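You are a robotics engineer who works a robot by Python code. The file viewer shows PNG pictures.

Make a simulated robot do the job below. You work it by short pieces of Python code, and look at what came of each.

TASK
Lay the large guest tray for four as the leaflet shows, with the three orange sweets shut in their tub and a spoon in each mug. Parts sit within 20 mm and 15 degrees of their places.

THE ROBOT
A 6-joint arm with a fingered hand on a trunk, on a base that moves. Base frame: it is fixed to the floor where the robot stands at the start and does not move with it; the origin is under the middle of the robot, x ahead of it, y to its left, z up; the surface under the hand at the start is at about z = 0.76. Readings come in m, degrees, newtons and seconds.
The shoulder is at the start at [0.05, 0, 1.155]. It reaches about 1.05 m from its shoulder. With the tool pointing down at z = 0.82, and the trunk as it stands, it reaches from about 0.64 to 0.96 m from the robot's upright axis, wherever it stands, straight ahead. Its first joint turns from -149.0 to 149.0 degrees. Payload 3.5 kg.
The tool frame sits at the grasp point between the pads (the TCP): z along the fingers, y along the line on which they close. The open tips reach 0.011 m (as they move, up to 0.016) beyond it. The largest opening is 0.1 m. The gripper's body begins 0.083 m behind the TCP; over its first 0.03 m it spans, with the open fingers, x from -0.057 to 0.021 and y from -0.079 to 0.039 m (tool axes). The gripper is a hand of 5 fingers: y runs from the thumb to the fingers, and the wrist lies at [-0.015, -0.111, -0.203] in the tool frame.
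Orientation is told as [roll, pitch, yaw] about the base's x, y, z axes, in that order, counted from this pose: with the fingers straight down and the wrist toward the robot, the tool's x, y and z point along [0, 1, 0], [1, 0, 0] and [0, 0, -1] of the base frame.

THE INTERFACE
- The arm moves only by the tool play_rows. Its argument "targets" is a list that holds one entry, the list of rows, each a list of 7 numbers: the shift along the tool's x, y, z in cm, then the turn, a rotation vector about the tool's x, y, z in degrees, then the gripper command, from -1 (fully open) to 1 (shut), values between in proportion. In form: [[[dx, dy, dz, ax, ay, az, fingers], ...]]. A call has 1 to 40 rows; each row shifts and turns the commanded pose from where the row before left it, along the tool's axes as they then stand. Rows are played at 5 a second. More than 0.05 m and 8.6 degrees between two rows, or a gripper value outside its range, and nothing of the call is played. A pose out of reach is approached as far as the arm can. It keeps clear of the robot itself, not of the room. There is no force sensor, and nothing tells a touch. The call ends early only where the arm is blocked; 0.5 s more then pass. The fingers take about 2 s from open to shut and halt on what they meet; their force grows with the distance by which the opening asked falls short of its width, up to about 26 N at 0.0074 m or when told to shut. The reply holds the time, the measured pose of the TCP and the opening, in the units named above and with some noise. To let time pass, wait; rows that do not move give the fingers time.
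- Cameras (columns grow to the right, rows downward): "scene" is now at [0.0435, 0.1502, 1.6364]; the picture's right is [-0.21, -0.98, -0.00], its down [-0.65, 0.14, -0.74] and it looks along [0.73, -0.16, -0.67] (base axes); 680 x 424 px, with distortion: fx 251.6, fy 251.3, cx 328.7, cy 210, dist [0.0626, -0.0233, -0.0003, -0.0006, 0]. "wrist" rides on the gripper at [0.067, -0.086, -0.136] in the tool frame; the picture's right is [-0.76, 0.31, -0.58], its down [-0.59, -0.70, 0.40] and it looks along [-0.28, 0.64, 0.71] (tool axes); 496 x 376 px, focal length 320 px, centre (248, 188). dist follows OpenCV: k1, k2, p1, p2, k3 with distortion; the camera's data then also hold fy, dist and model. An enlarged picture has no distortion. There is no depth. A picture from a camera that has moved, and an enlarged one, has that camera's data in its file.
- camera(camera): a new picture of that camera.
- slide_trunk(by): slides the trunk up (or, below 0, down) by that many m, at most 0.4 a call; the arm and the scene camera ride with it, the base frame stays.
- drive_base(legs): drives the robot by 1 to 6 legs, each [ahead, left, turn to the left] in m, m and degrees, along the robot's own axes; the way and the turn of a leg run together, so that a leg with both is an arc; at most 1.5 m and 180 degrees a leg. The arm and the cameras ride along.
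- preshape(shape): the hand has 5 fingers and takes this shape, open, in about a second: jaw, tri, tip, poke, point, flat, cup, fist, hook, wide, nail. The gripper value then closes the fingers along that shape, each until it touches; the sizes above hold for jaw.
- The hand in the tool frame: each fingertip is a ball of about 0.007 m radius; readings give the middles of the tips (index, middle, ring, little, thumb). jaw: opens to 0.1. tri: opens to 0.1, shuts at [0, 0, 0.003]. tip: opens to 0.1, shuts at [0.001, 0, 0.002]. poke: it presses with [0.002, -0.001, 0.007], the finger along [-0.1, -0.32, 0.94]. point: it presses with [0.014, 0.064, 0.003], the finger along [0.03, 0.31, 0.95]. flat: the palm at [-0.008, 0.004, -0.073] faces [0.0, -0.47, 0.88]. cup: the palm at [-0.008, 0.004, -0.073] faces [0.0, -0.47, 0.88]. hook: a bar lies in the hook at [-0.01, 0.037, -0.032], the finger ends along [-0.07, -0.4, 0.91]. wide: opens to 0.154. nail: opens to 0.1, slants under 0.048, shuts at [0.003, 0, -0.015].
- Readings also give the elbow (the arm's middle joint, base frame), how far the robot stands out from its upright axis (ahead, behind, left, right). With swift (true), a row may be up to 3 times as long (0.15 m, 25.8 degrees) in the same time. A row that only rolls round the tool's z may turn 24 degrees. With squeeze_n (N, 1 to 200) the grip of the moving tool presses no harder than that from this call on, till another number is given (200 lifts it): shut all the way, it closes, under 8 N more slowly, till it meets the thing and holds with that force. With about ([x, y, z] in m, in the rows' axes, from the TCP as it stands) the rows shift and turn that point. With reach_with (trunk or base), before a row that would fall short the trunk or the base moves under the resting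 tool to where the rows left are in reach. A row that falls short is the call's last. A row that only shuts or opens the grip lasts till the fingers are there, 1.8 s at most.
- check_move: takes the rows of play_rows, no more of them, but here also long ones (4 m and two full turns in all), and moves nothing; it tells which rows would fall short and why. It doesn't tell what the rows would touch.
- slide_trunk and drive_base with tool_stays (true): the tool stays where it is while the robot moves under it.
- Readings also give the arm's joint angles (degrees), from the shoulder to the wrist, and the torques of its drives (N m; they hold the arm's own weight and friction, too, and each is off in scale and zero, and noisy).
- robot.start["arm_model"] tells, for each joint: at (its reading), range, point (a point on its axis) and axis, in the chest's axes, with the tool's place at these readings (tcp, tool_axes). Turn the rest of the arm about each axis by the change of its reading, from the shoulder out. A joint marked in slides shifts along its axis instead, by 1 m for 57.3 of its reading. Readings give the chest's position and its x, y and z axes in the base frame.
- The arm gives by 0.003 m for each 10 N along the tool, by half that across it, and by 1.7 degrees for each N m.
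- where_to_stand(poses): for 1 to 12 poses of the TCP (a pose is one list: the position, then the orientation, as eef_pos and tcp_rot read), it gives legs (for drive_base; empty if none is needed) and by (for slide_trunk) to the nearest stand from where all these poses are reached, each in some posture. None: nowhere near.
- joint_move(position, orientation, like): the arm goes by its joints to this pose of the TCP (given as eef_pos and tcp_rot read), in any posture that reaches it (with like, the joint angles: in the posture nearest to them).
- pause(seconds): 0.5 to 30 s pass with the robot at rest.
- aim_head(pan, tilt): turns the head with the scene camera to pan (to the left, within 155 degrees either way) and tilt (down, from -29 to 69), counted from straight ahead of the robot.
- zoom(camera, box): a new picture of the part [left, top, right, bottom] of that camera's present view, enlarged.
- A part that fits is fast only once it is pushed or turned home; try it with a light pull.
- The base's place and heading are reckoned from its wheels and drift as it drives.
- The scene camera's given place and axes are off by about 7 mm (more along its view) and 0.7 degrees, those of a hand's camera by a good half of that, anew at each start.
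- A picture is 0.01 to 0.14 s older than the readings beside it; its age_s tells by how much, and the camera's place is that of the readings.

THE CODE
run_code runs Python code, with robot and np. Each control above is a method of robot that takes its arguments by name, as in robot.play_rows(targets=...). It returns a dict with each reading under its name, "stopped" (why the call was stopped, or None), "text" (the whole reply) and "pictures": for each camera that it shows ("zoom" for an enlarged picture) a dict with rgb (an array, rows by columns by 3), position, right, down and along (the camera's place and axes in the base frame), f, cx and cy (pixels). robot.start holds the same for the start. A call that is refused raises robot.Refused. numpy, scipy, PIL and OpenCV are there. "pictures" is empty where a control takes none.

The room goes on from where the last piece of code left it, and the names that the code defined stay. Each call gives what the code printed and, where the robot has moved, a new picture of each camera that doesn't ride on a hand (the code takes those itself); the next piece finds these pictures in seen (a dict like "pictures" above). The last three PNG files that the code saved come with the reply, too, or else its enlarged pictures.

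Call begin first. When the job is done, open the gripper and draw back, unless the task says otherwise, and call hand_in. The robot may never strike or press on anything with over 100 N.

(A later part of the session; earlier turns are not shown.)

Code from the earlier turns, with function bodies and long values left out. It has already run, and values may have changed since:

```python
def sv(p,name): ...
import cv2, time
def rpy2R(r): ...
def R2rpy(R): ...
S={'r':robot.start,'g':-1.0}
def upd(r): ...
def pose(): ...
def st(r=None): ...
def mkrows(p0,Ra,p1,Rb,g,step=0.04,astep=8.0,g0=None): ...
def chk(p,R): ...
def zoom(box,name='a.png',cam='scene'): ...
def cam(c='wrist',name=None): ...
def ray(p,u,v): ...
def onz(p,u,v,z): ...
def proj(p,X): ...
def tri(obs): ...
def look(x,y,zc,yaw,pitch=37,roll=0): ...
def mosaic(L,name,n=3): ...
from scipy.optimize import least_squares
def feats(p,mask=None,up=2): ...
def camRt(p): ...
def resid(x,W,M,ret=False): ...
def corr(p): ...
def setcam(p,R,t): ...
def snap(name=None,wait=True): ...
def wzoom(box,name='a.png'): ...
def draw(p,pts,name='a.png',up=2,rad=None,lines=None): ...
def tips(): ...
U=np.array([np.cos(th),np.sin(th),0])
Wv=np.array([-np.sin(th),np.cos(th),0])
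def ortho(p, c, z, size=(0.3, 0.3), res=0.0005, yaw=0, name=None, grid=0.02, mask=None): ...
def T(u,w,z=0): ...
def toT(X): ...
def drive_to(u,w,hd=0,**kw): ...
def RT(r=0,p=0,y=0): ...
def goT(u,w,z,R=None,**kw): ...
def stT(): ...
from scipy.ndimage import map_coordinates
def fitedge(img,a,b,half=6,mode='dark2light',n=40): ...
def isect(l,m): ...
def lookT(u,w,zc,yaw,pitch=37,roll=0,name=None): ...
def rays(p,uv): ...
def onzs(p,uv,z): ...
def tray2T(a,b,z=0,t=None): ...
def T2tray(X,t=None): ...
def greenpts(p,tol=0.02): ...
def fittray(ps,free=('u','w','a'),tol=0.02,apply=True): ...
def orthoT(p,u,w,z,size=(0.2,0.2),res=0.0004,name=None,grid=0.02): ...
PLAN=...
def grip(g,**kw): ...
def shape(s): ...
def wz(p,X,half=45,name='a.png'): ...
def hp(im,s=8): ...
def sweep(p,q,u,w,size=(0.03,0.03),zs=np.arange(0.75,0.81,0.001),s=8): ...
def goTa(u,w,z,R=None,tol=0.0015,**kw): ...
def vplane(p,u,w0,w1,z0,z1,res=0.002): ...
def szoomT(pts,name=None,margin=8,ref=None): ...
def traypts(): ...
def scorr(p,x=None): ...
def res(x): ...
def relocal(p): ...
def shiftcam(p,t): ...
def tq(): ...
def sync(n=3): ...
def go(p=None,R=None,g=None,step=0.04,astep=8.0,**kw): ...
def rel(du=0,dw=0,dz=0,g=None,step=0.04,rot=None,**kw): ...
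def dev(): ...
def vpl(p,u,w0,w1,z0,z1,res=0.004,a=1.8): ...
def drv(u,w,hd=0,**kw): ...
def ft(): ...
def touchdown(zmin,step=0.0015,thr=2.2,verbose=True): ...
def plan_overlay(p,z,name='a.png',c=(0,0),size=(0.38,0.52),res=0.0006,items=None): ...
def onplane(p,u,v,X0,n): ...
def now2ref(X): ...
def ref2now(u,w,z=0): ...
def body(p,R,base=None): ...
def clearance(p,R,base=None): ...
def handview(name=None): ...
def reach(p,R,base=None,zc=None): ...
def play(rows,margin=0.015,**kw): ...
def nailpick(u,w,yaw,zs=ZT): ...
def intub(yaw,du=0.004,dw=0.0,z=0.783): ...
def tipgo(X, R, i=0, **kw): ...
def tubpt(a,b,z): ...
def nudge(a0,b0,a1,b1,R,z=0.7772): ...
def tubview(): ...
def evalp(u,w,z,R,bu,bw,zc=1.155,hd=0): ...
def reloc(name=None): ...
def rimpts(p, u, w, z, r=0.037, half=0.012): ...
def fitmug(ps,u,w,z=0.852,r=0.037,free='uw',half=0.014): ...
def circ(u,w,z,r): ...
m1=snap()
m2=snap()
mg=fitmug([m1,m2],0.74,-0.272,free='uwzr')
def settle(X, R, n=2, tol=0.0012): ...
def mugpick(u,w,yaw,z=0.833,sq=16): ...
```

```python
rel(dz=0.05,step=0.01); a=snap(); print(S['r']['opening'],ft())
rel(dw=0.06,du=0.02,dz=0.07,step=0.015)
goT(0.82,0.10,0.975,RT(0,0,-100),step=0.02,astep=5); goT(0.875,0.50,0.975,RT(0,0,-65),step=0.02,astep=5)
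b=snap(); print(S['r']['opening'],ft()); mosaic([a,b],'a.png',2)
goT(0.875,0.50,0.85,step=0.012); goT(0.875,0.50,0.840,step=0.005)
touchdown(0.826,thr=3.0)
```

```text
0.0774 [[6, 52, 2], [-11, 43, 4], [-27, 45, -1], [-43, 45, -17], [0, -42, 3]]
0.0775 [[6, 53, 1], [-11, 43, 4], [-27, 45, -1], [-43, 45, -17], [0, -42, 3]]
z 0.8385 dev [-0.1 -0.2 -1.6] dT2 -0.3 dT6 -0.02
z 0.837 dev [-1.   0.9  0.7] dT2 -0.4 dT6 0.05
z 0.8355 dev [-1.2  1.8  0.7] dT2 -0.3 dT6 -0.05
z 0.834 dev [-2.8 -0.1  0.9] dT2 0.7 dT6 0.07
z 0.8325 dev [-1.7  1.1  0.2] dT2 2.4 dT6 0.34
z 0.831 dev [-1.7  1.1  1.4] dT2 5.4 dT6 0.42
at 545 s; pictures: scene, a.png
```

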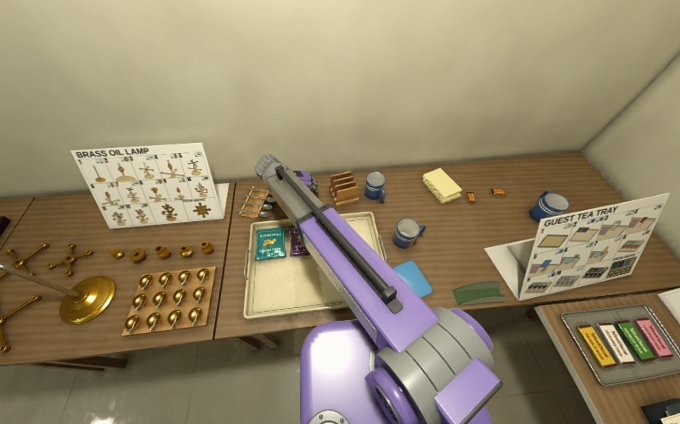

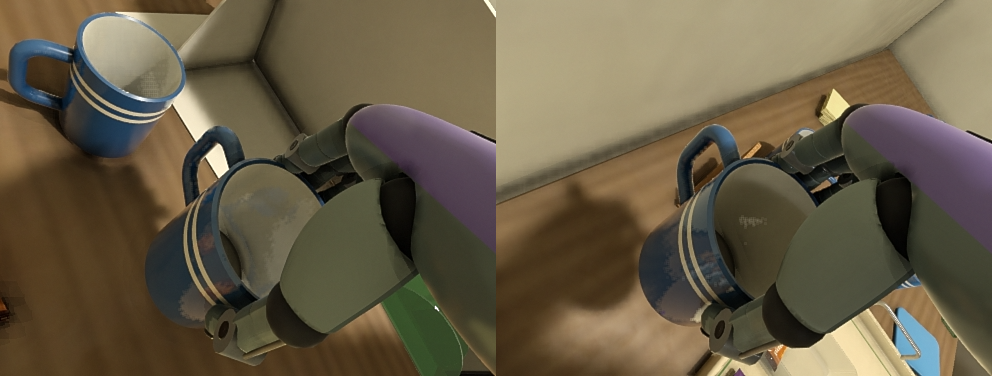

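```python
rel(dz=0.0015); grip(-1,squeeze_n=200); rel(dz=0.05,step=0.01); rel(dz=0.08)
m1=snap(); fitmug([m1],0.875,0.50,0.855,0.0376)
goT(0.82,0.10,0.97,RT(0,0,-90)); shape('tip'); grip(0.28); goT(0.81,-0.20,0.92,RT(0,0,-100)); goT(0.825,-0.205,0.84,step=0.02)
w=snap('b.png'); orthoT(w,0.84,-0.25,0.767,(0.16,0.26),0.0003,name='a.png',grid=0.01); stT(); print(dev(),ft())
```

```text
mug [0.8739 0.4989 0.855  0.0376] [86] med 0.00038
T [ 0.8253 -0.2043  0.8394] rpy [ -0.2  -0.1 -99.7] open 0.0374 J [32.6, 80.8, 0.0, 12.7, -36.7, -69.3, 77.3] stop None t 559.7
[ 0.3  0.7 -0.6] [[0, 25, 4], [-8, -11, -32], [-24, -17, -41], [-34, -16, -49], [0, -26, 2]]
at 560 s; pictures: scene, b.png, a.png
```

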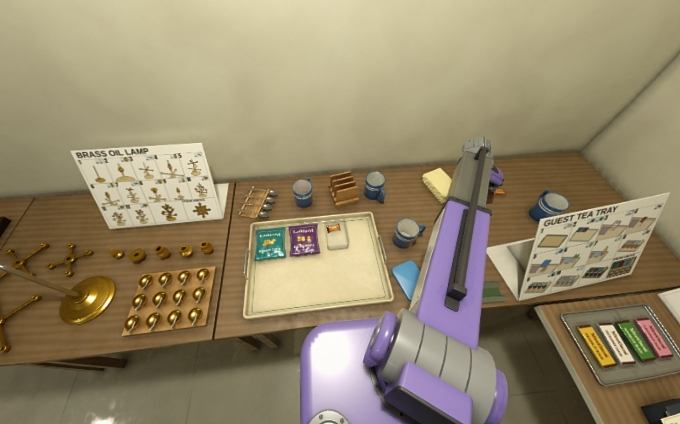

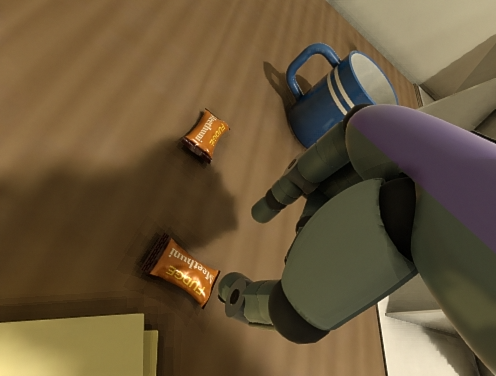

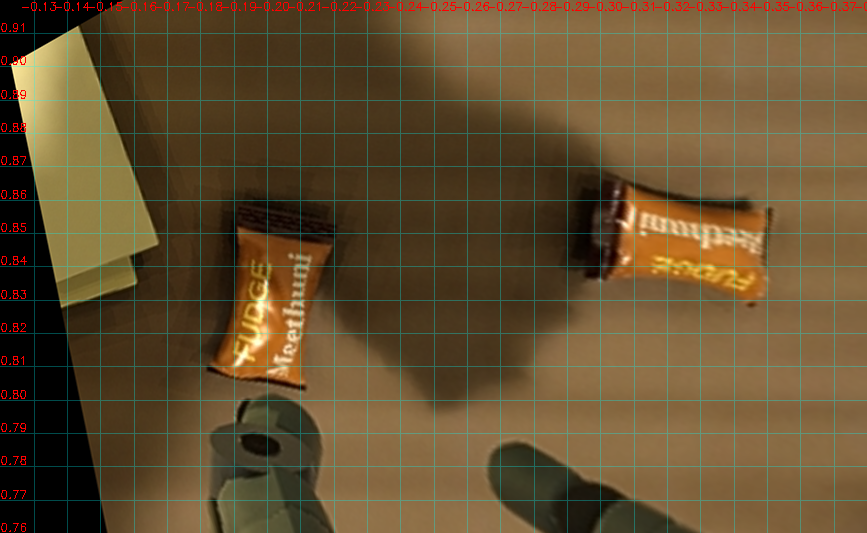

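```python
goT(0.827,-0.203,0.779,RT(0,-2,-100),step=0.01)
touchdown(0.767,thr=1.5); rel(dz=0.001)
grip(1,squeeze_n=3); print(S['r']['opening'],ft())
rel(du=-0.06,step=0.01); rel(du=-0.012,dw=0.095,step=0.01); a=snap(); print(S['r']['opening'],ft())
grip(0.15,squeeze_n=200); rel(dz=0.06,step=0.015); b=snap()
grip(-0.35); goT(0.845,-0.322,0.84,RT(0,0,-99),step=0.03); c=snap(); print(S['r']['opening'])
mosaic([a,b,c],'b.png'); orthoT(c,0.84,-0.32,0.767,(0.14,0.14),0.0003,name='a.png',grid=0.01);
```

```text
z 0.7775 dev [ 0.3 -0.5 -0.8] dT2 0.1 dT6 0.01
z 0.776 dev [-0.2 -0.  -1.6] dT2 0.2 dT6 -0.01
z 0.7745 dev [-0.2 -0.6 -1.2] dT2 0.7 dT6 0.18
z 0.773 dev [ 0.3 -0.6  0.2] dT2 0.5 dT6 0.05
z 0.7715 dev [-0.4  0.9  1.6] dT2 4.4 dT6 0.24
0.03 [[1, 19, 4], [-8, -13, -35], [-24, -18, -43], [-33, -17, -51], [1, -22, 3]]
0.0277 [[0, 20, 4], [-8, -14, -40], [-23, -18, -47], [-32, -17, -56], [0, -21, 3]]
0.0606
at 582 s; pictures: scene, b.png, a.png
```

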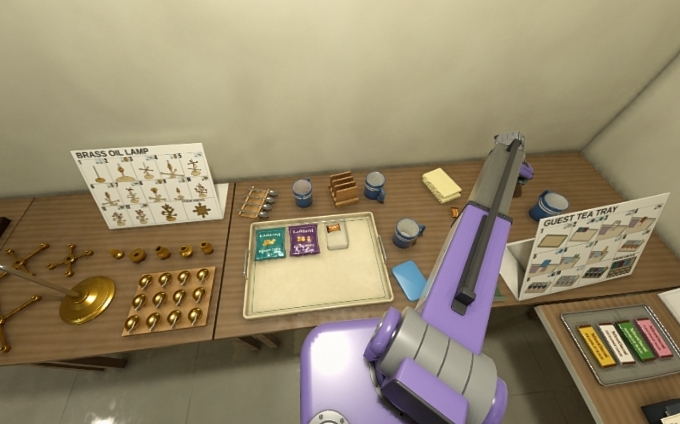

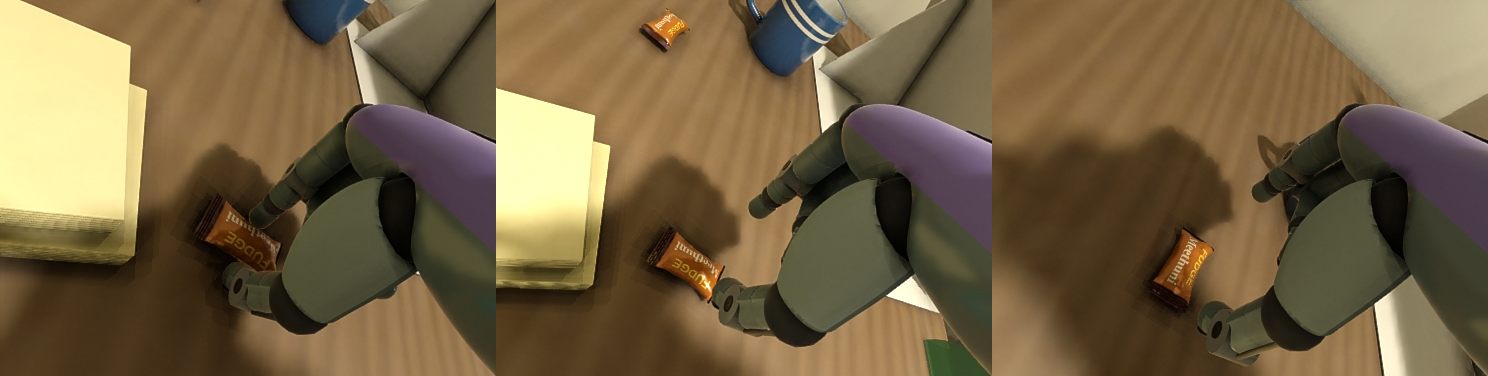

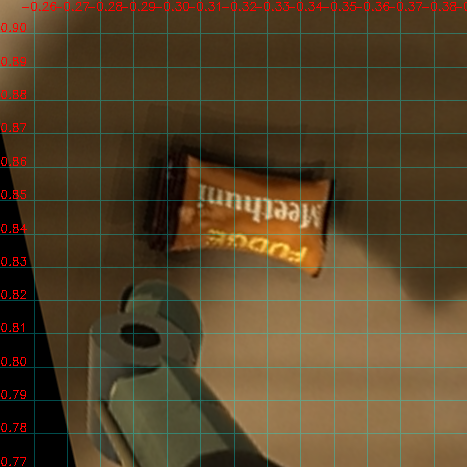

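```python
grip(-0.45); print(S['r']['opening'])
goT(0.846,-0.3215,0.779,RT(0,-1,-99),step=0.01)
touchdown(0.767,thr=1.5); rel(dz=0.0015)
grip(1,squeeze_n=3); print(S['r']['opening'],ft())
z=S['c'][0][2]
goT(0.79,-0.26,z,RT(0,-1,-120),step=0.008,astep=3); a=snap(); print(S['r']['opening'],ft())
goT(0.735,-0.205,z,RT(0,-1,-160),step=0.008,astep=3); b=snap(); print(S['r']['opening'],ft())
grip(-0.5,squeeze_n=200); rel(dz=0.08,step=0.015); c=snap()
mosaic([a,b,c],'b.png'); orthoT(c,0.74,-0.2,0.767,(0.14,0.14),0.0003,name='a.png',grid=0.01);
```

```text
0.0728
z 0.7775 dev [ 0.5  0.8 -2.6] dT2 -0.3 dT6 -0.01
z 0.776 dev [ 0.7  0.5 -2.4] dT2 -0.3 dT6 0.04
z 0.7745 dev [ 0.7  0.7 -2.9] dT2 0.3 dT6 0.05
z 0.773 dev [ 0.5  0.5 -1.6] dT2 1.8 dT6 0.16
0.0426 [[0, 27, 4], [-8, -14, -39], [-23, -18, -46], [-32, -17, -55], [0, -34, 3]]
0.0331 [[0, 19, 4], [-8, -14, -41], [-22, -17, -48], [-32, -17, -55], [0, -29, 2]]
0.012 [[1, 12, 2], [-8, -11, -32], [-24, -17, -42], [-33, -14, -49], [0, -6, 4]]
at 602 s; pictures: scene, b.png, a.png
```

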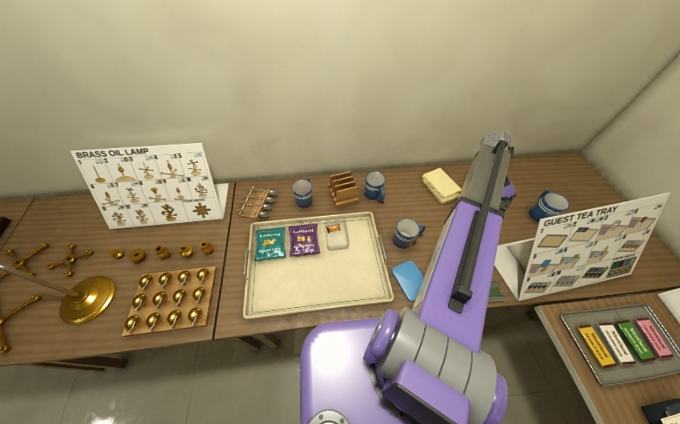

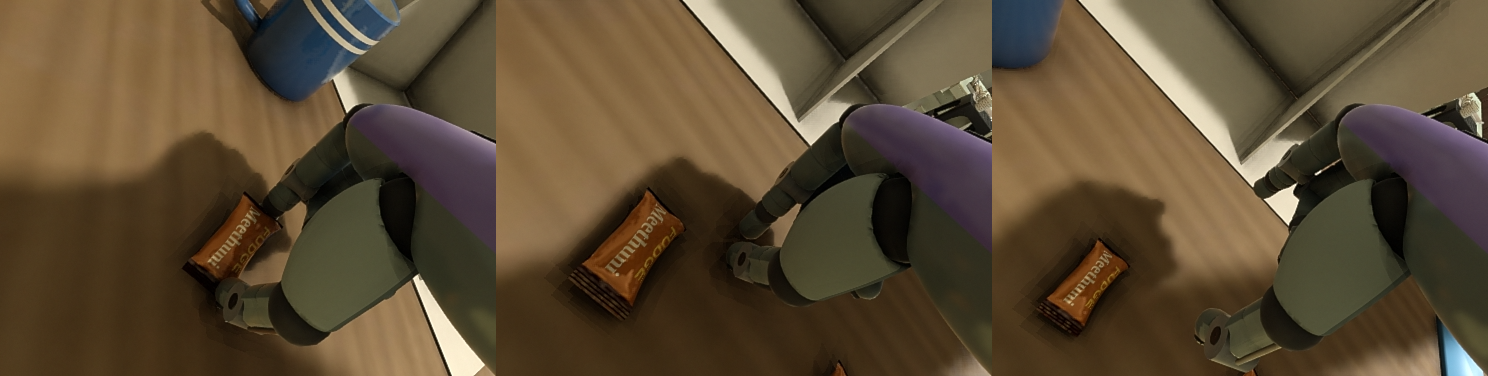

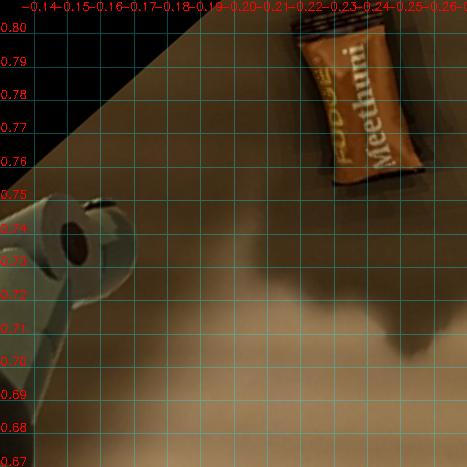

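```python
for b in [(0.195,0.278),(0.06,0.28)]: print(evalp(0.78,-0.237,0.752,RT(0,0,-79),*b),evalp(0.755,-0.108,0.752,RT(0,0,-100),*b),evalp(0.686,0.374,0.785,RT(0,0,0),*b))
goT(0.775,-0.22,0.88,RT(0,0,-79)); shape('nail'); grip(0.2); goT(0.778,-0.235,0.82,step=0.02); print(S['r']['opening'],dev())
w=snap('b.png'); orthoT(w,0.78,-0.23,0.767,(0.14,0.14),0.0003,name='a.png',grid=0.01);
```

```text
((0.676, 47.3), (0.085, 0.202)) ((0.617, 64.2), (0.187, 0.191)) ((0.379, 28.8), (0.44, 0.282))
((0.782, 52.6), (0.068, 0.202)) ((0.734, 69.6), (0.173, 0.191)) ((0.501, 34.3), (0.452, 0.282))
0.0402 [ 0.7  0.2 -1.5]
at 609 s; pictures: scene, b.png, a.png
```

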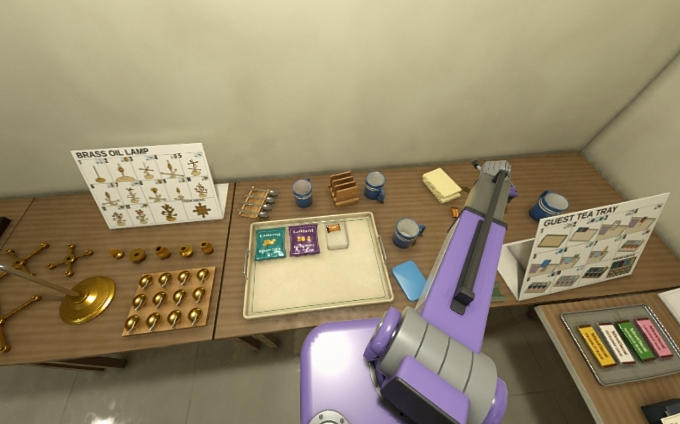

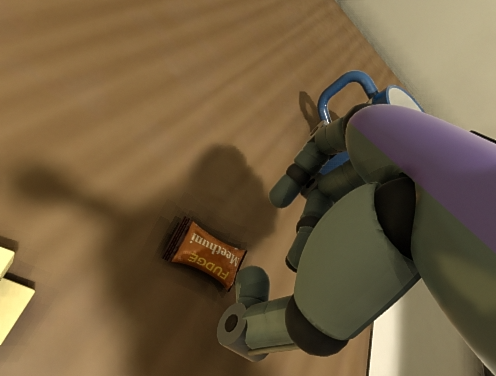

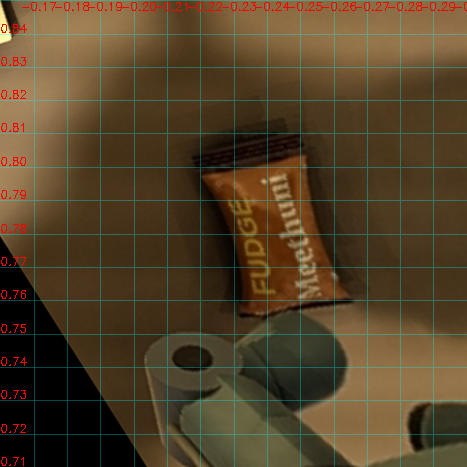

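```python
b=nailpick(0.780,-0.2412,-77)
upd(robot.pause(seconds=2)); print(S['r']['opening'],ft())
```

```text
[ 0.7  1.8 -2.8]
z 0.7585 dev [-0.2  2.3 -2.2] dT2 -0.3 dT6 0.02
z 0.757 dev [ 0.7  1.1 -1.2] dT2 -0.1 dT6 0.04
z 0.7555 dev [ 0.8  0.2 -1.8] dT2 1.4 dT6 0.25
z 0.754 dev [ 0.9  0.1 -0.2] dT2 4.5 dT6 0.67
0.0241 [[3, 20, -15], [-8, -12, -31], [-24, -17, -42], [-34, -16, -49], [2, -19, -14]] [-1.   0.8 -0.7]
0.0222 [[4, 18, -15], [-8, -16, -47], [-23, -19, -53], [-32, -18, -61], [3, -19, -15]]
0.0217 [[3, 18, -14], [-8, -16, -47], [-24, -19, -54], [-32, -18, -61], [2, -19, -16]]
at 619 s; pictures: scene, a.png
```

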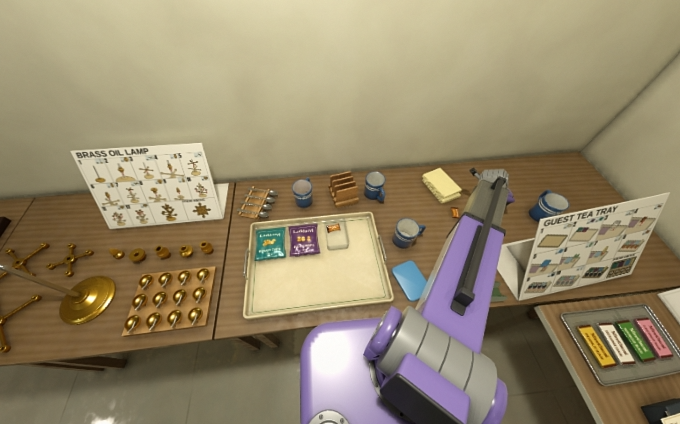

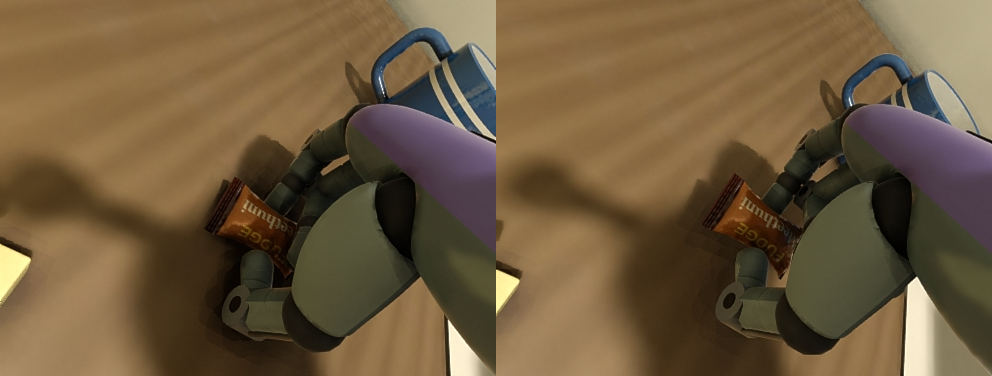

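```python
rel(dz=0.11,step=0.012)
goT(0.80,0.0,0.895,RT(0,0,-40),step=0.02,astep=5); goT(0.83,0.374,0.90,RT(0,0,-3),step=0.02,astep=5); print(S['r']['opening'])
drv(0.05,0.28); stT()
w=snap('a.png'); fittray([w],apply=False)
q=reloc('b.png')
```

```text
Traceback (most recent call last):
  File "code81", line 2, in <module>
    goT(0.80,0.0,0.895,RT(0,0,-40),step=0.02,astep=5); goT(0.83,0.374,0.90,RT(0,0,-3),step=0.02,astep=5); print(S['r']['opening'])
                                                       ~~~^^^^^^^^^^^^^^^^^^^^^^^^^^^^^^^^^^^^^^^^^^^^^^
  File "code14", line 5, in goT
    def goT(u,w,z,R=None,**kw): return go(T(u,w,z),R,**kw)
                                       ~~^^^^^^^^^^^^^^^^^
  File "code33", line 28, in go
    return play(mkrows(p0,Ra,p,R,S['g'] if g is None else g,step,astep),**kw)
  File "code56", line 14, in play
    if L<min(0.487,L0-0.001) or L>max(0.812,L0+0.001) or a>114.5: raise RuntimeError('reach %s %s at %s'%(L,a,toT(p)))
                                                                  ^^^^^^^^^^^^^^^^^^^^^^^^^^^^^^^^^^^^^^^^^^^^^^^^^^^^
RuntimeError: reach 0.483 47.8 at [0.8079 0.0984 0.8963]
at 624 s; pictures: scene
```

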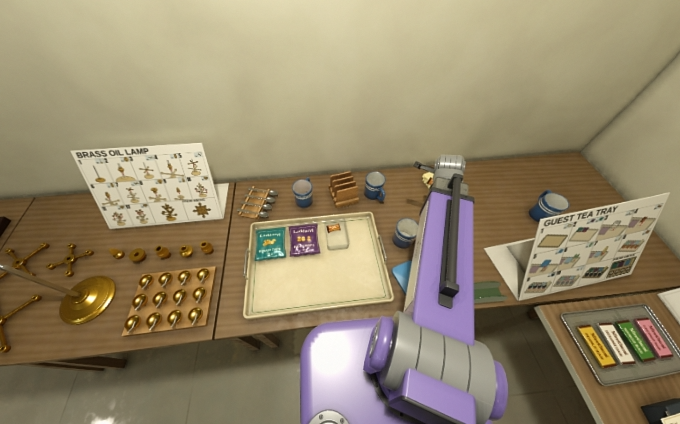

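```python
drv(0.05,0.28,tool_stays=True); stT()
q=reloc('b.png')
tg=tubpt(0,0,0); goT(tg[0]+0.012,tg[1],0.895,RT(0,0,-3),step=0.02,astep=5); goT(tg[0]+0.008,tg[1],0.83,step=0.012); print(S['r']['opening'],dev())
w=snap(); plan_overlay(w,0.81,'a.png',c=PLAN['tub'],size=(0.2,0.2),res=0.0004,items=['tub']);
```

```text
base T [0.0508 0.2774] 0.7000000000000028 None
T [0.8044 0.0019 0.8931] rpy [  0.1  -0.1 -39.6] open 0.0216 J [20.2, 84.8, 0.0, 9.6, -15.4, -50.3, 26.2] stop None t 629.0
{'u': 0.5981, 'w': 0.4627, 'a': 2.0214, 'du': 0.1539, 'dw': 0.2191, 'z': 0.7681} far/near/left/right [ 406 1531  513  723] med 0.00074
0.0216 [-1.6  0.7 -0.9]
at 636 s; pictures: scene, b.png, a.png
```

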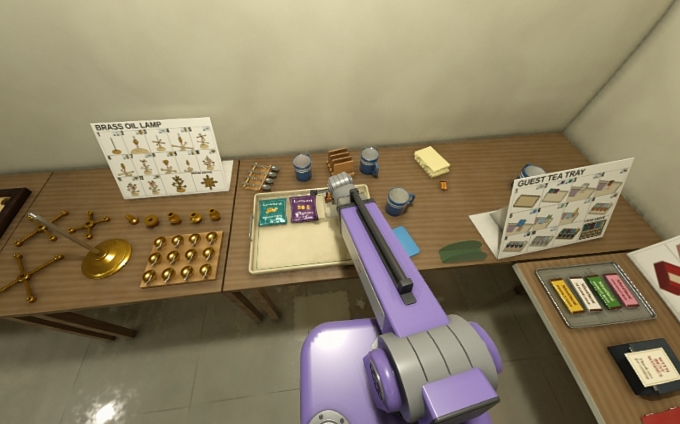

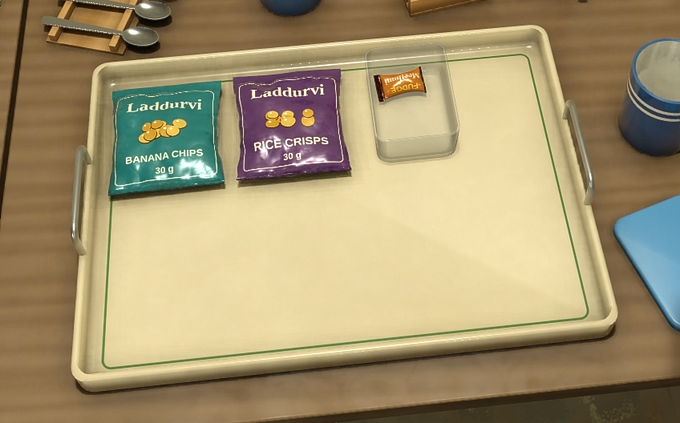

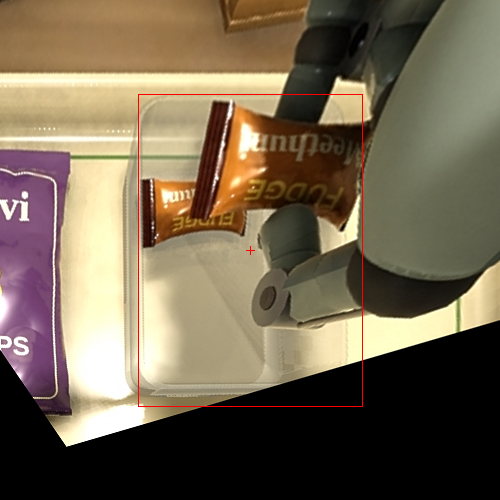

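```python
def intub(yaw,du=0.004,dw=0.0,z=0.783):
    tg=tray2T(*PLAN['tub'])
    goT(tg[0]+du,tg[1]+dw,0.806,RT(0,0,yaw),step=0.008); print(dev())
    if touchdown(z,step=0.004,thr=1.6,verbose=False): rel(dz=0.004); print('touch')
    play([[0,0,0,0,0.001,0,float(g)] for g in np.linspace(0.62,0.28,12)]); upd(robot.pause(seconds=0.5)); print(S['r']['opening'],ft())
    a=snap(); grip(0.45,squeeze_n=200); rel(dz=0.07,step=0.01); b=snap(); mosaic([a,b],'a.png',2)
    plan_overlay(b,0.775,'b.png',c=PLAN['tub'],size=(0.2,0.2),res=0.0004,items=['tub'])
intub(-3,du=0.006,z=0.782)
```

```text
[-0.7  1.6 -0.7]
0.035 [[2, 25, -14], [-9, -12, -32], [-23, -17, -41], [-33, -16, -49], [3, -25, -15]]
at 648 s; pictures: scene, a.png, b.png
```

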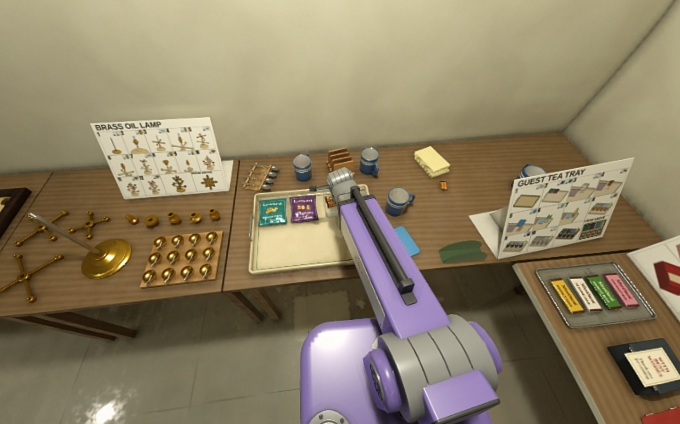

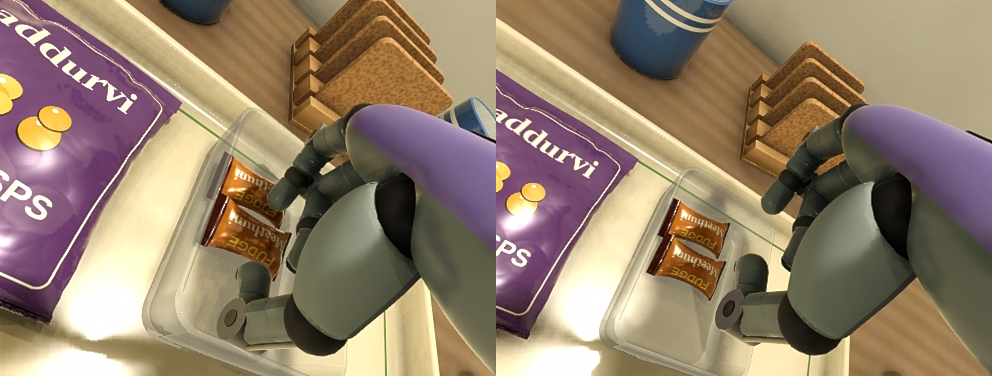

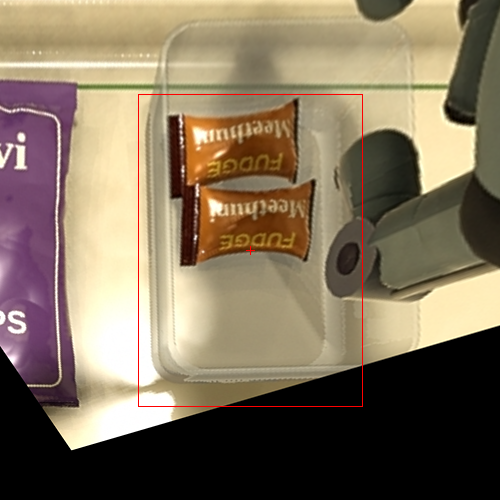

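```python
rel(dz=0.05); grip(0.2)
goT(0.76,0.10,0.91,RT(0,0,-50)); goT(0.755,-0.105,0.89,RT(0,0,-100)); goT(0.755,-0.105,0.82,step=0.02); print(S['r']['opening'],dev())
w=snap('b.png'); orthoT(w,0.76,-0.10,0.767,(0.14,0.14),0.0003,name='a.png',grid=0.01);
```

```text
0.0402 [ 0.1  1.2 -2.3]
at 656 s; pictures: scene, b.png, a.png
```

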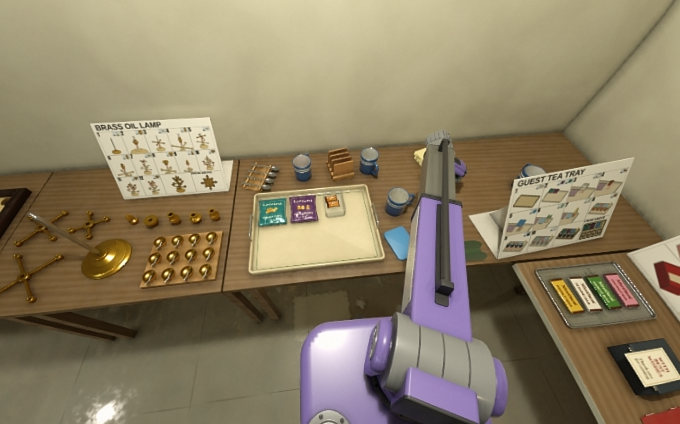

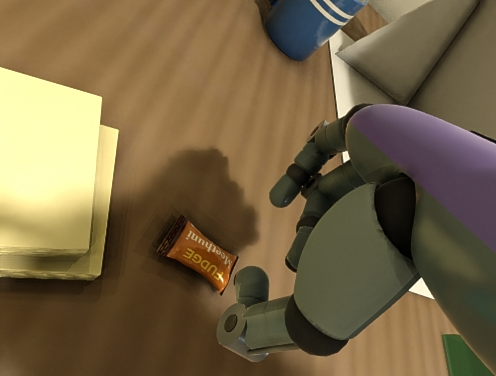

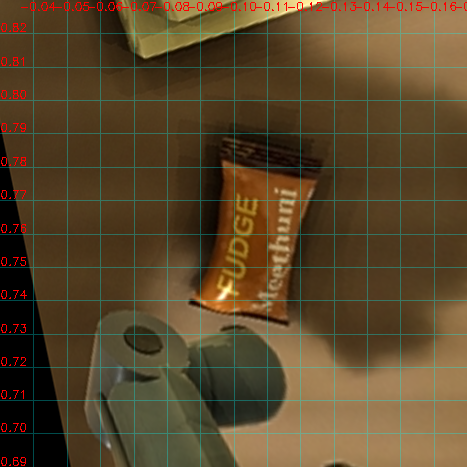

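```python
b=nailpick(0.7585,-0.1058,-101.5)
upd(robot.pause(seconds=1.5)); print(S['r']['opening'],ft())
if 0.016<S['r']['opening']<0.03:
    rel(dz=0.11,step=0.012)
    goT(0.76,0.10,0.90,RT(0,0,-50),step=0.02,astep=5); tg=tubpt(0,0,0); goT(tg[0]+0.012,tg[1],0.895,RT(0,0,0),step=0.02,astep=5)
    S['tipoff']=np.array([0.003,0,-0.015]); Rq=RT(0,25,0)
    tipgo(tubpt(-0.024,0.002,0.86),Rq,step=0.012,astep=4); tipgo(tubpt(-0.024,0.002,0.83),Rq,step=0.01)
    print(S['r']['opening'],dev()); w=snap('a.png')
    plan_overlay(w,0.83,'b.png',c=PLAN['tub'],size=(0.2,0.2),res=0.0004,items=['tub'])
```

```text
[-1.1  0.8 -2.6]
z 0.7585 dev [-0.1  0.4 -2.9] dT2 -1.0 dT6 0.15
z 0.757 dev [-1.4  0.5 -1.6] dT2 -0.1 dT6 -0.06
z 0.7555 dev [-1.2  1.6 -1.9] dT2 2.0 dT6 0.18
0.0163 [[2, 15, -15], [-9, -16, -45], [-24, -20, -51], [-32, -17, -60], [3, -17, -15]] [-2.3  2.1 -1.8]
0.0164 [[2, 15, -15], [-8, -15, -47], [-23, -18, -53], [-32, -17, -60], [3, -17, -15]]
0.0164 [[2, 15, -15], [-8, -15, -47], [-23, -18, -53], [-32, -17, -60], [3, -17, -15]]
0.0167 [-3.4  1.  -2.1]
at 679 s; pictures: scene, a.png, b.png
```

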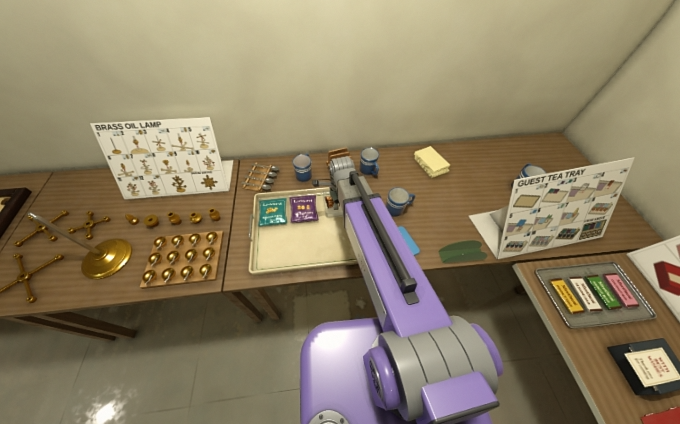

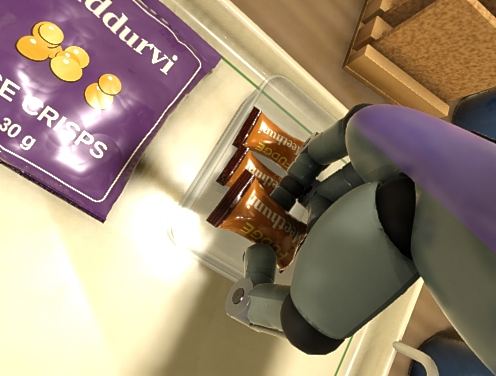

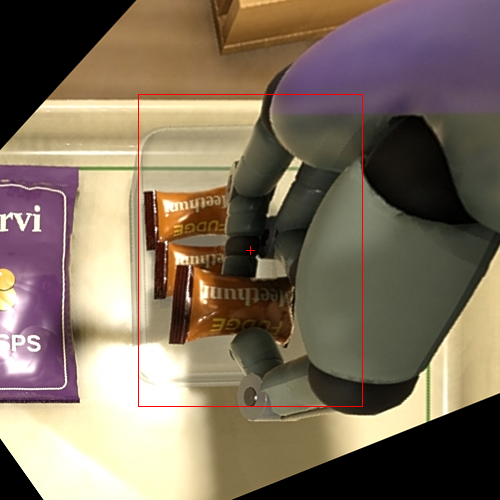

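```python
rel(du=-0.002,dw=-0.001,dz=-0.014,step=0.005); z0=S['c'][0][2]
if touchdown(z0-0.012,step=0.003,thr=1.4): rel(dz=0.003)
play([[0,0,0,0,0.001,0,float(g)] for g in np.linspace(0.66,0.28,13)]); upd(robot.pause(seconds=0.5)); print(S['r']['opening'],ft())
a=snap('b.png'); rel(dz=0.07,step=0.01); grip(0.2,squeeze_n=200)
goT(*tubpt(-0.01,-0.04,0.89),RT(0,30,0)); tubview()
```

```text
z 0.7994 dev [ 0.9  0.1 -1.4] dT2 -0.2 dT6 0.06
z 0.7964 dev [-1.2  1.  -1.4] dT2 -0.9 dT6 0.08
z 0.7934 dev [-1.   1.2 -0.3] dT2 0.5 dT6 -0.03
z 0.7904 dev [-2.2  0.6 -0. ] dT2 1.2 dT6 0.18
0.0358 [[3, 25, -14], [-9, -12, -32], [-23, -16, -41], [-33, -16, -48], [2, -25, -14]]
at 690 s; pictures: scene, b.png, a.png
```

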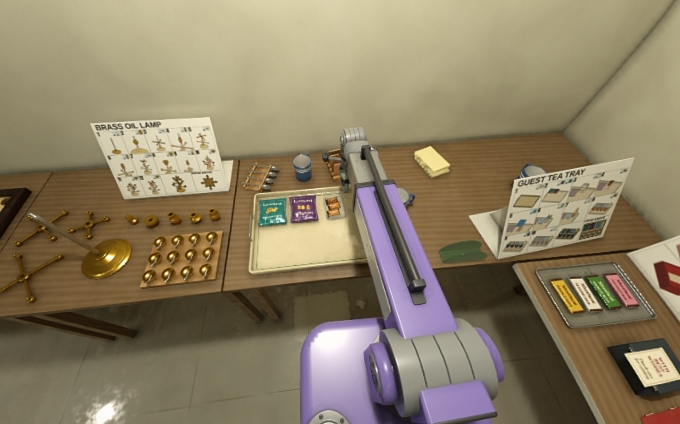

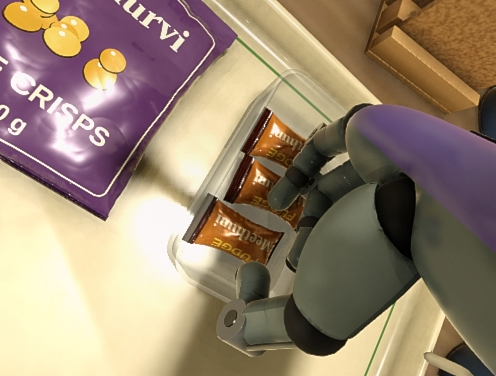

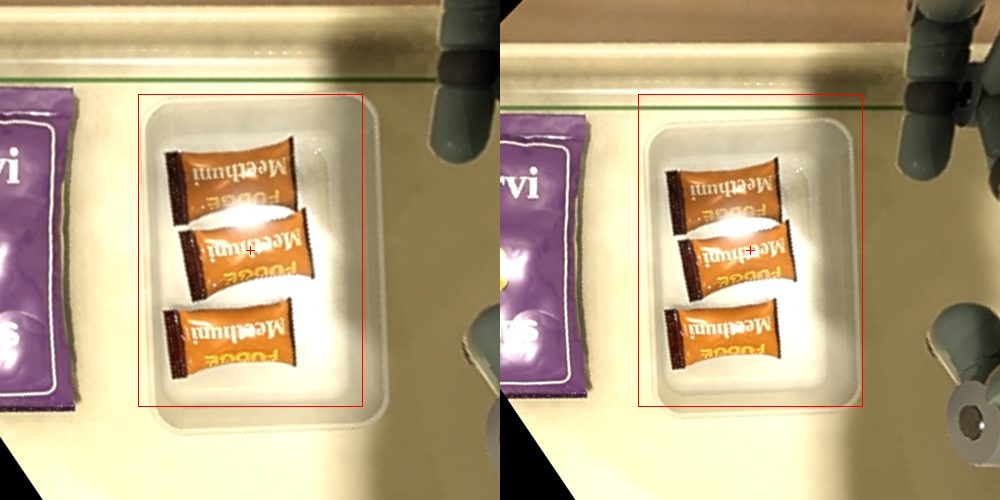

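```python
goT(0.72,0.20,0.97,RT(0,10,0)); shape('jaw')
drv(-0.07,0.35)
goT(0.55,0.12,0.97,RT(0,20,-30)); q=reloc()
L1=lookT(0.47,0.15,1.06,-30,33)
goT(0.47,0.10,0.93,RT(0,0,-30)); goT(0.47,0.06,0.86,RT(0,-15,-10)); L2=snap(); stT()
lz=wz(L2,T(0.50,0.14,0.765),110,'c.png')
mosaic([L1,L2],'b.png',2)
mosaic([orthoT(q,0.50,0.14,0.768,(0.2,0.2)) for q in (L1,L2)],'a.png',2)
```

```text
base T [-0.0746  0.3508] 0.9000000000000021 None
{'u': 0.5972, 'w': 0.4653, 'a': 2.1796, 'du': 0.1539, 'dw': 0.2191, 'z': 0.7681} far/near/left/right [446 947 531 746] med 0.00062
Traceback (most recent call last):
  File "code87", line 5, in <module>
    goT(0.47,0.10,0.93,RT(0,0,-30)); goT(0.47,0.06,0.86,RT(0,-15,-10)); L2=snap(); stT()
    ~~~^^^^^^^^^^^^^^^^^^^^^^^^^^^^
  File "code14", line 5, in goT
    def goT(u,w,z,R=None,**kw): return go(T(u,w,z),R,**kw)
                                       ~~^^^^^^^^^^^^^^^^^
  File "code33", line 28, in go
    return play(mkrows(p0,Ra,p,R,S['g'] if g is None else g,step,astep),**kw)
  File "code56", line 14, in play
    if L<min(0.487,L0-0.001) or L>max(0.812,L0+0.001) or a>114.5: raise RuntimeError('reach %s %s at %s'%(L,a,toT(p)))
                                                                  ^^^^^^^^^^^^^^^^^^^^^^^^^^^^^^^^^^^^^^^^^^^^^^^^^^^^
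RuntimeError: reach 0.482 64.5 at [0.4553 0.0965 0.9176]
at 699 s; pictures: scene, 826_zoom.png
```

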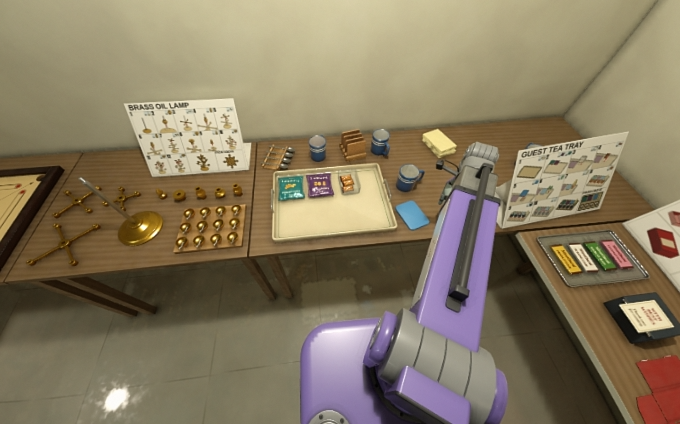

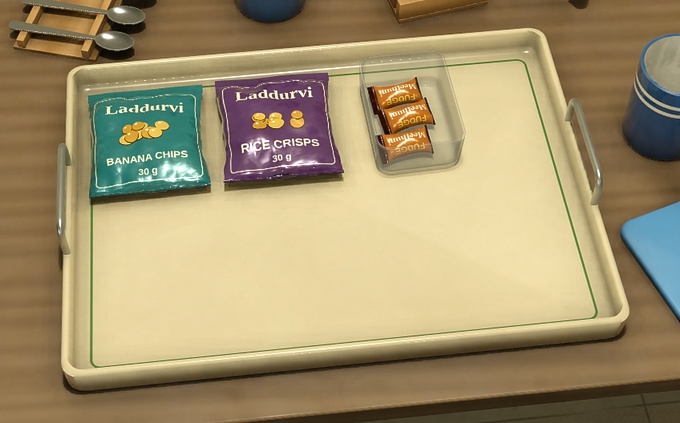

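```python
goT(0.50,0.11,0.93,RT(0,10,-60)); goT(0.50,0.165,0.87,RT(0,0,-71),step=0.02); goT(0.50,0.165,0.83,step=0.02); L2=snap(); stT()
lz=wz(L2,T(0.52,0.14,0.765),110,'c.png')
mosaic([L1,L2],'b.png',2)
mosaic([orthoT(q,0.50,0.14,0.766,(0.2,0.2)) for q in (L1,L2)],'a.png',2)
```

```text
T [0.4992 0.1648 0.8306] rpy [ -0.1   0.  -70.8] open 0.0991 J [11.5, 75.9, 0.0, 0.8, -36.5, -60.9, 74.1] stop None t 703.7
at 704 s; pictures: scene, c.png, b.png, a.png
```

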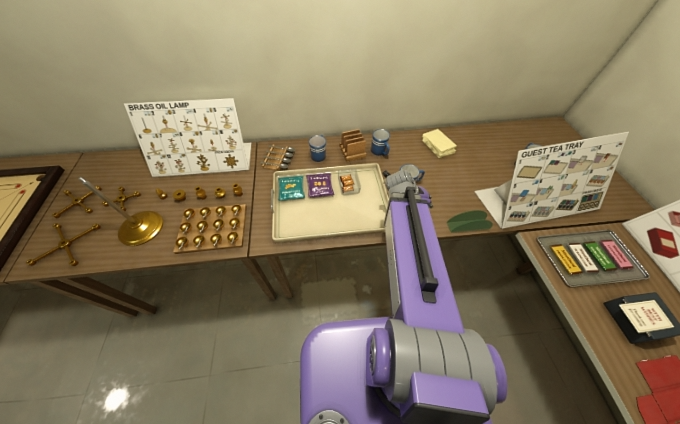

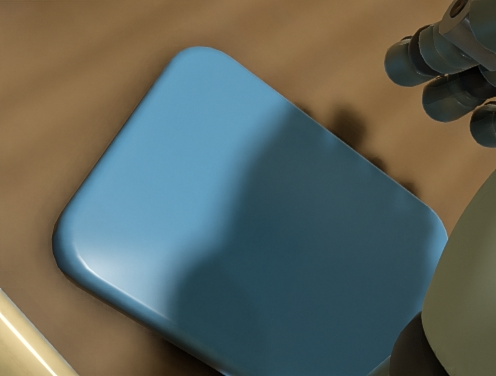

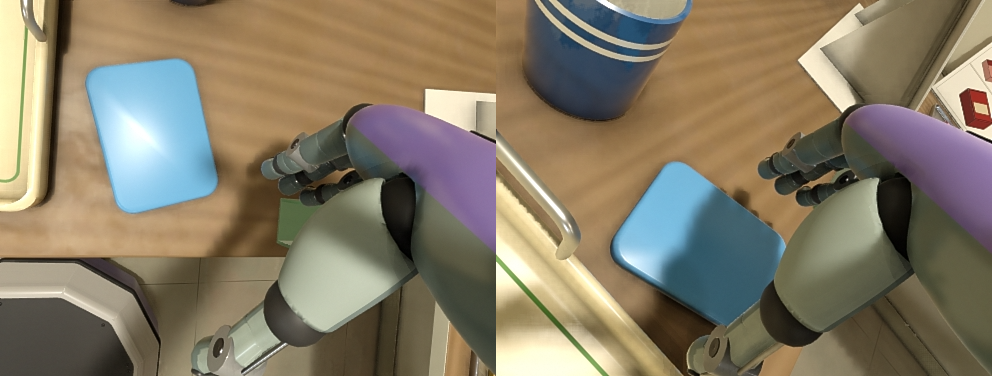

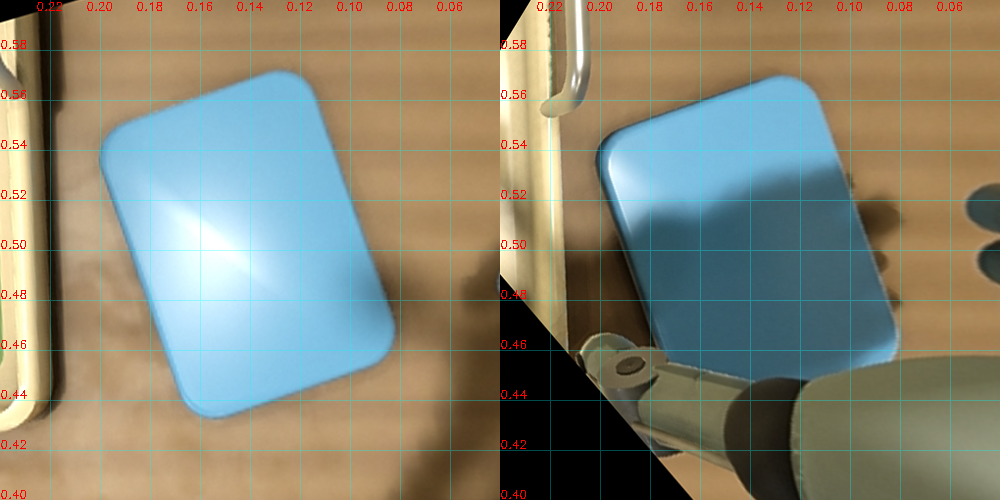

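```python
rel(dz=0.02); shape('tri')
R=RT(0,0,-70.3); settle(T(0.501,0.141,0.80),R); goT(0.501,0.141,0.777,step=0.006); print(ft(),dev())
touchdown(0.765,thr=2.5)
grip(1,squeeze_n=8); a=snap(); print(S['r']['opening'],ft(),dev(),tq()[1])
rel(dz=0.018,step=0.002); b=snap(); print(S['r']['opening'],ft()); mosaic([a,b],'a.png',2)
```

```text
[[9, 54, 1], [-9, 57, 4], [-24, -16, -41], [-33, -16, -49], [-1, -58, 3]] [ 3.1 -0.2  1.3]
z 0.7755 dev [ 2.3 -0.6  0.7] dT2 0.0 dT6 0.08
z 0.774 dev [ 0.9 -0.8  0.8] dT2 -0.3 dT6 -0.06
z 0.7725 dev [1.2 0.3 0.6] dT2 -0.3 dT6 -0.06
z 0.771 dev [ 1.9 -0.4  1.4] dT2 -0.0 dT6 -0.01
z 0.7695 dev [ 0.5 -1.   0.9] dT2 1.2 dT6 0.16
z 0.768 dev [ 0.  -0.7  2.3] dT2 2.8 dT6 0.55
0.0901 [[9, 52, 1], [-8, 51, 4], [-24, -16, -41], [-33, -16, -49], [0, -53, 3]] [ 1.5 -0.5  2.6] 6.88
0.0895 [[9, 50, 1], [-9, 51, 4], [-22, -20, -55], [-32, -17, -62], [0, -52, 3]]
at 716 s; pictures: scene, a.png
```

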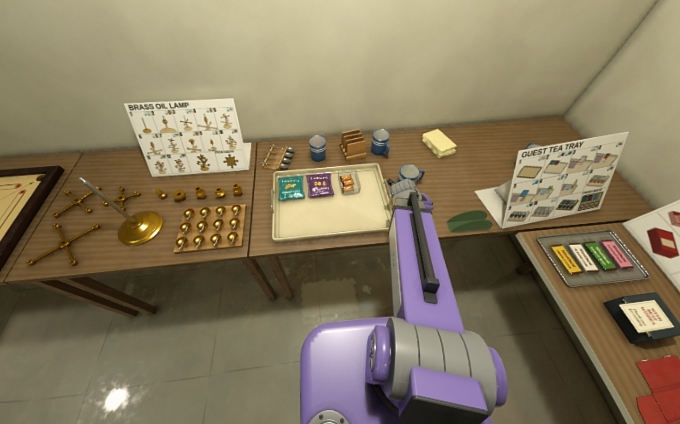

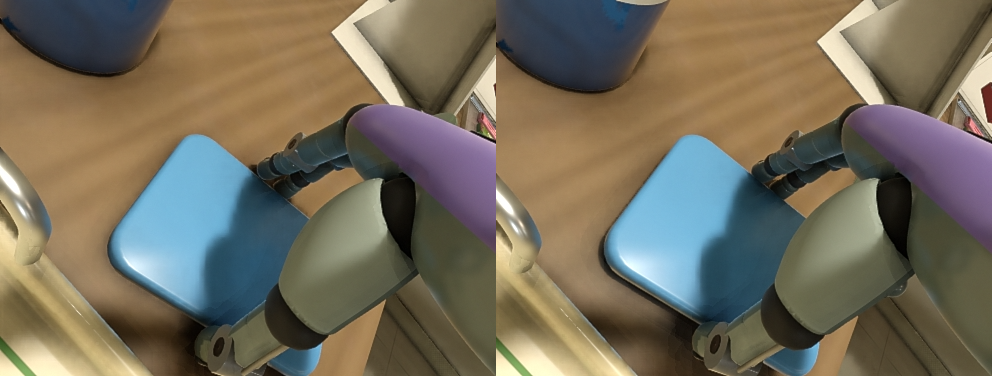

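```python
rel(dz=0.06,step=0.008); print(S['r']['opening'],ft())
goT(0.55,0.30,0.86,RT(0,0,-85),step=0.015,astep=3); goT(0.60,0.43,0.87,RT(0,0,-85.5),step=0.015); print(S['r']['opening'],ft())
H1=snap('b.png'); 
def toolortho(p,z,size=(0.18,0.14),res=0.0003):
    nh,nw=int(size[0]/res),int(size[1]/res);ii,jj=np.mgrid[0:nh,0:nw]
    X=p['tp']+((nh/2-ii)*res)[...,None]*p['tR'][:,0]+((jj-nw/2)*res)[...,None]*p['tR'][:,1]+z*p['tR'][:,2]
    uv=proj(p,X.reshape(-1,3)).reshape(nh,nw,2).astype(np.float32);im=cv2.remap(p['rgb'],uv[...,0],uv[...,1],cv2.INTER_CUBIC).copy();ov=im.copy()
    for k in range(-9,10):
        i=int(round(nh/2-k*0.01/res));j=int(round(nw/2+k*0.01/res))
        cv2.line(ov,(0,i),(nw,i),(0,255,255),1);cv2.line(ov,(j,0),(j,nh),(0,255,255),1)
        for q in(im,ov): cv2.putText(q,str(k*10),(0,i-2),0,0.35,(255,0,0),1);cv2.putText(q,str(k*10),(j-8,10),0,0.35,(255,0,0),1)
    return cv2.addWeighted(im,0.75,ov,0.25,0)
tb=tubpt(-0.006,-0.001,0)
zt=scorr(szoomT([tb+[a,b,z] for a in(-.07,.07) for b in(-.05,.05) for z in(.77,.81)],margin=2))
mosaic([toolortho(H1,0.006),orthoT(H1,tb[0],tb[1],0.81,(0.18,0.1398),0.0003,grid=0.01),orthoT(zt,tb[0],tb[1],0.81,(0.18,0.1398),0.0003,grid=0.01)],'a.png')
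```

```text
0.0809 [[8, 50, 1], [-8, 50, 4], [-24, -20, -55], [-32, -17, -62], [0, -51, 4]]
0.0808 [[8, 50, 1], [-8, 50, 4], [-24, -20, -55], [-32, -17, -62], [0, -51, 4]]
at 725 s; pictures: scene, b.png, a.png
```

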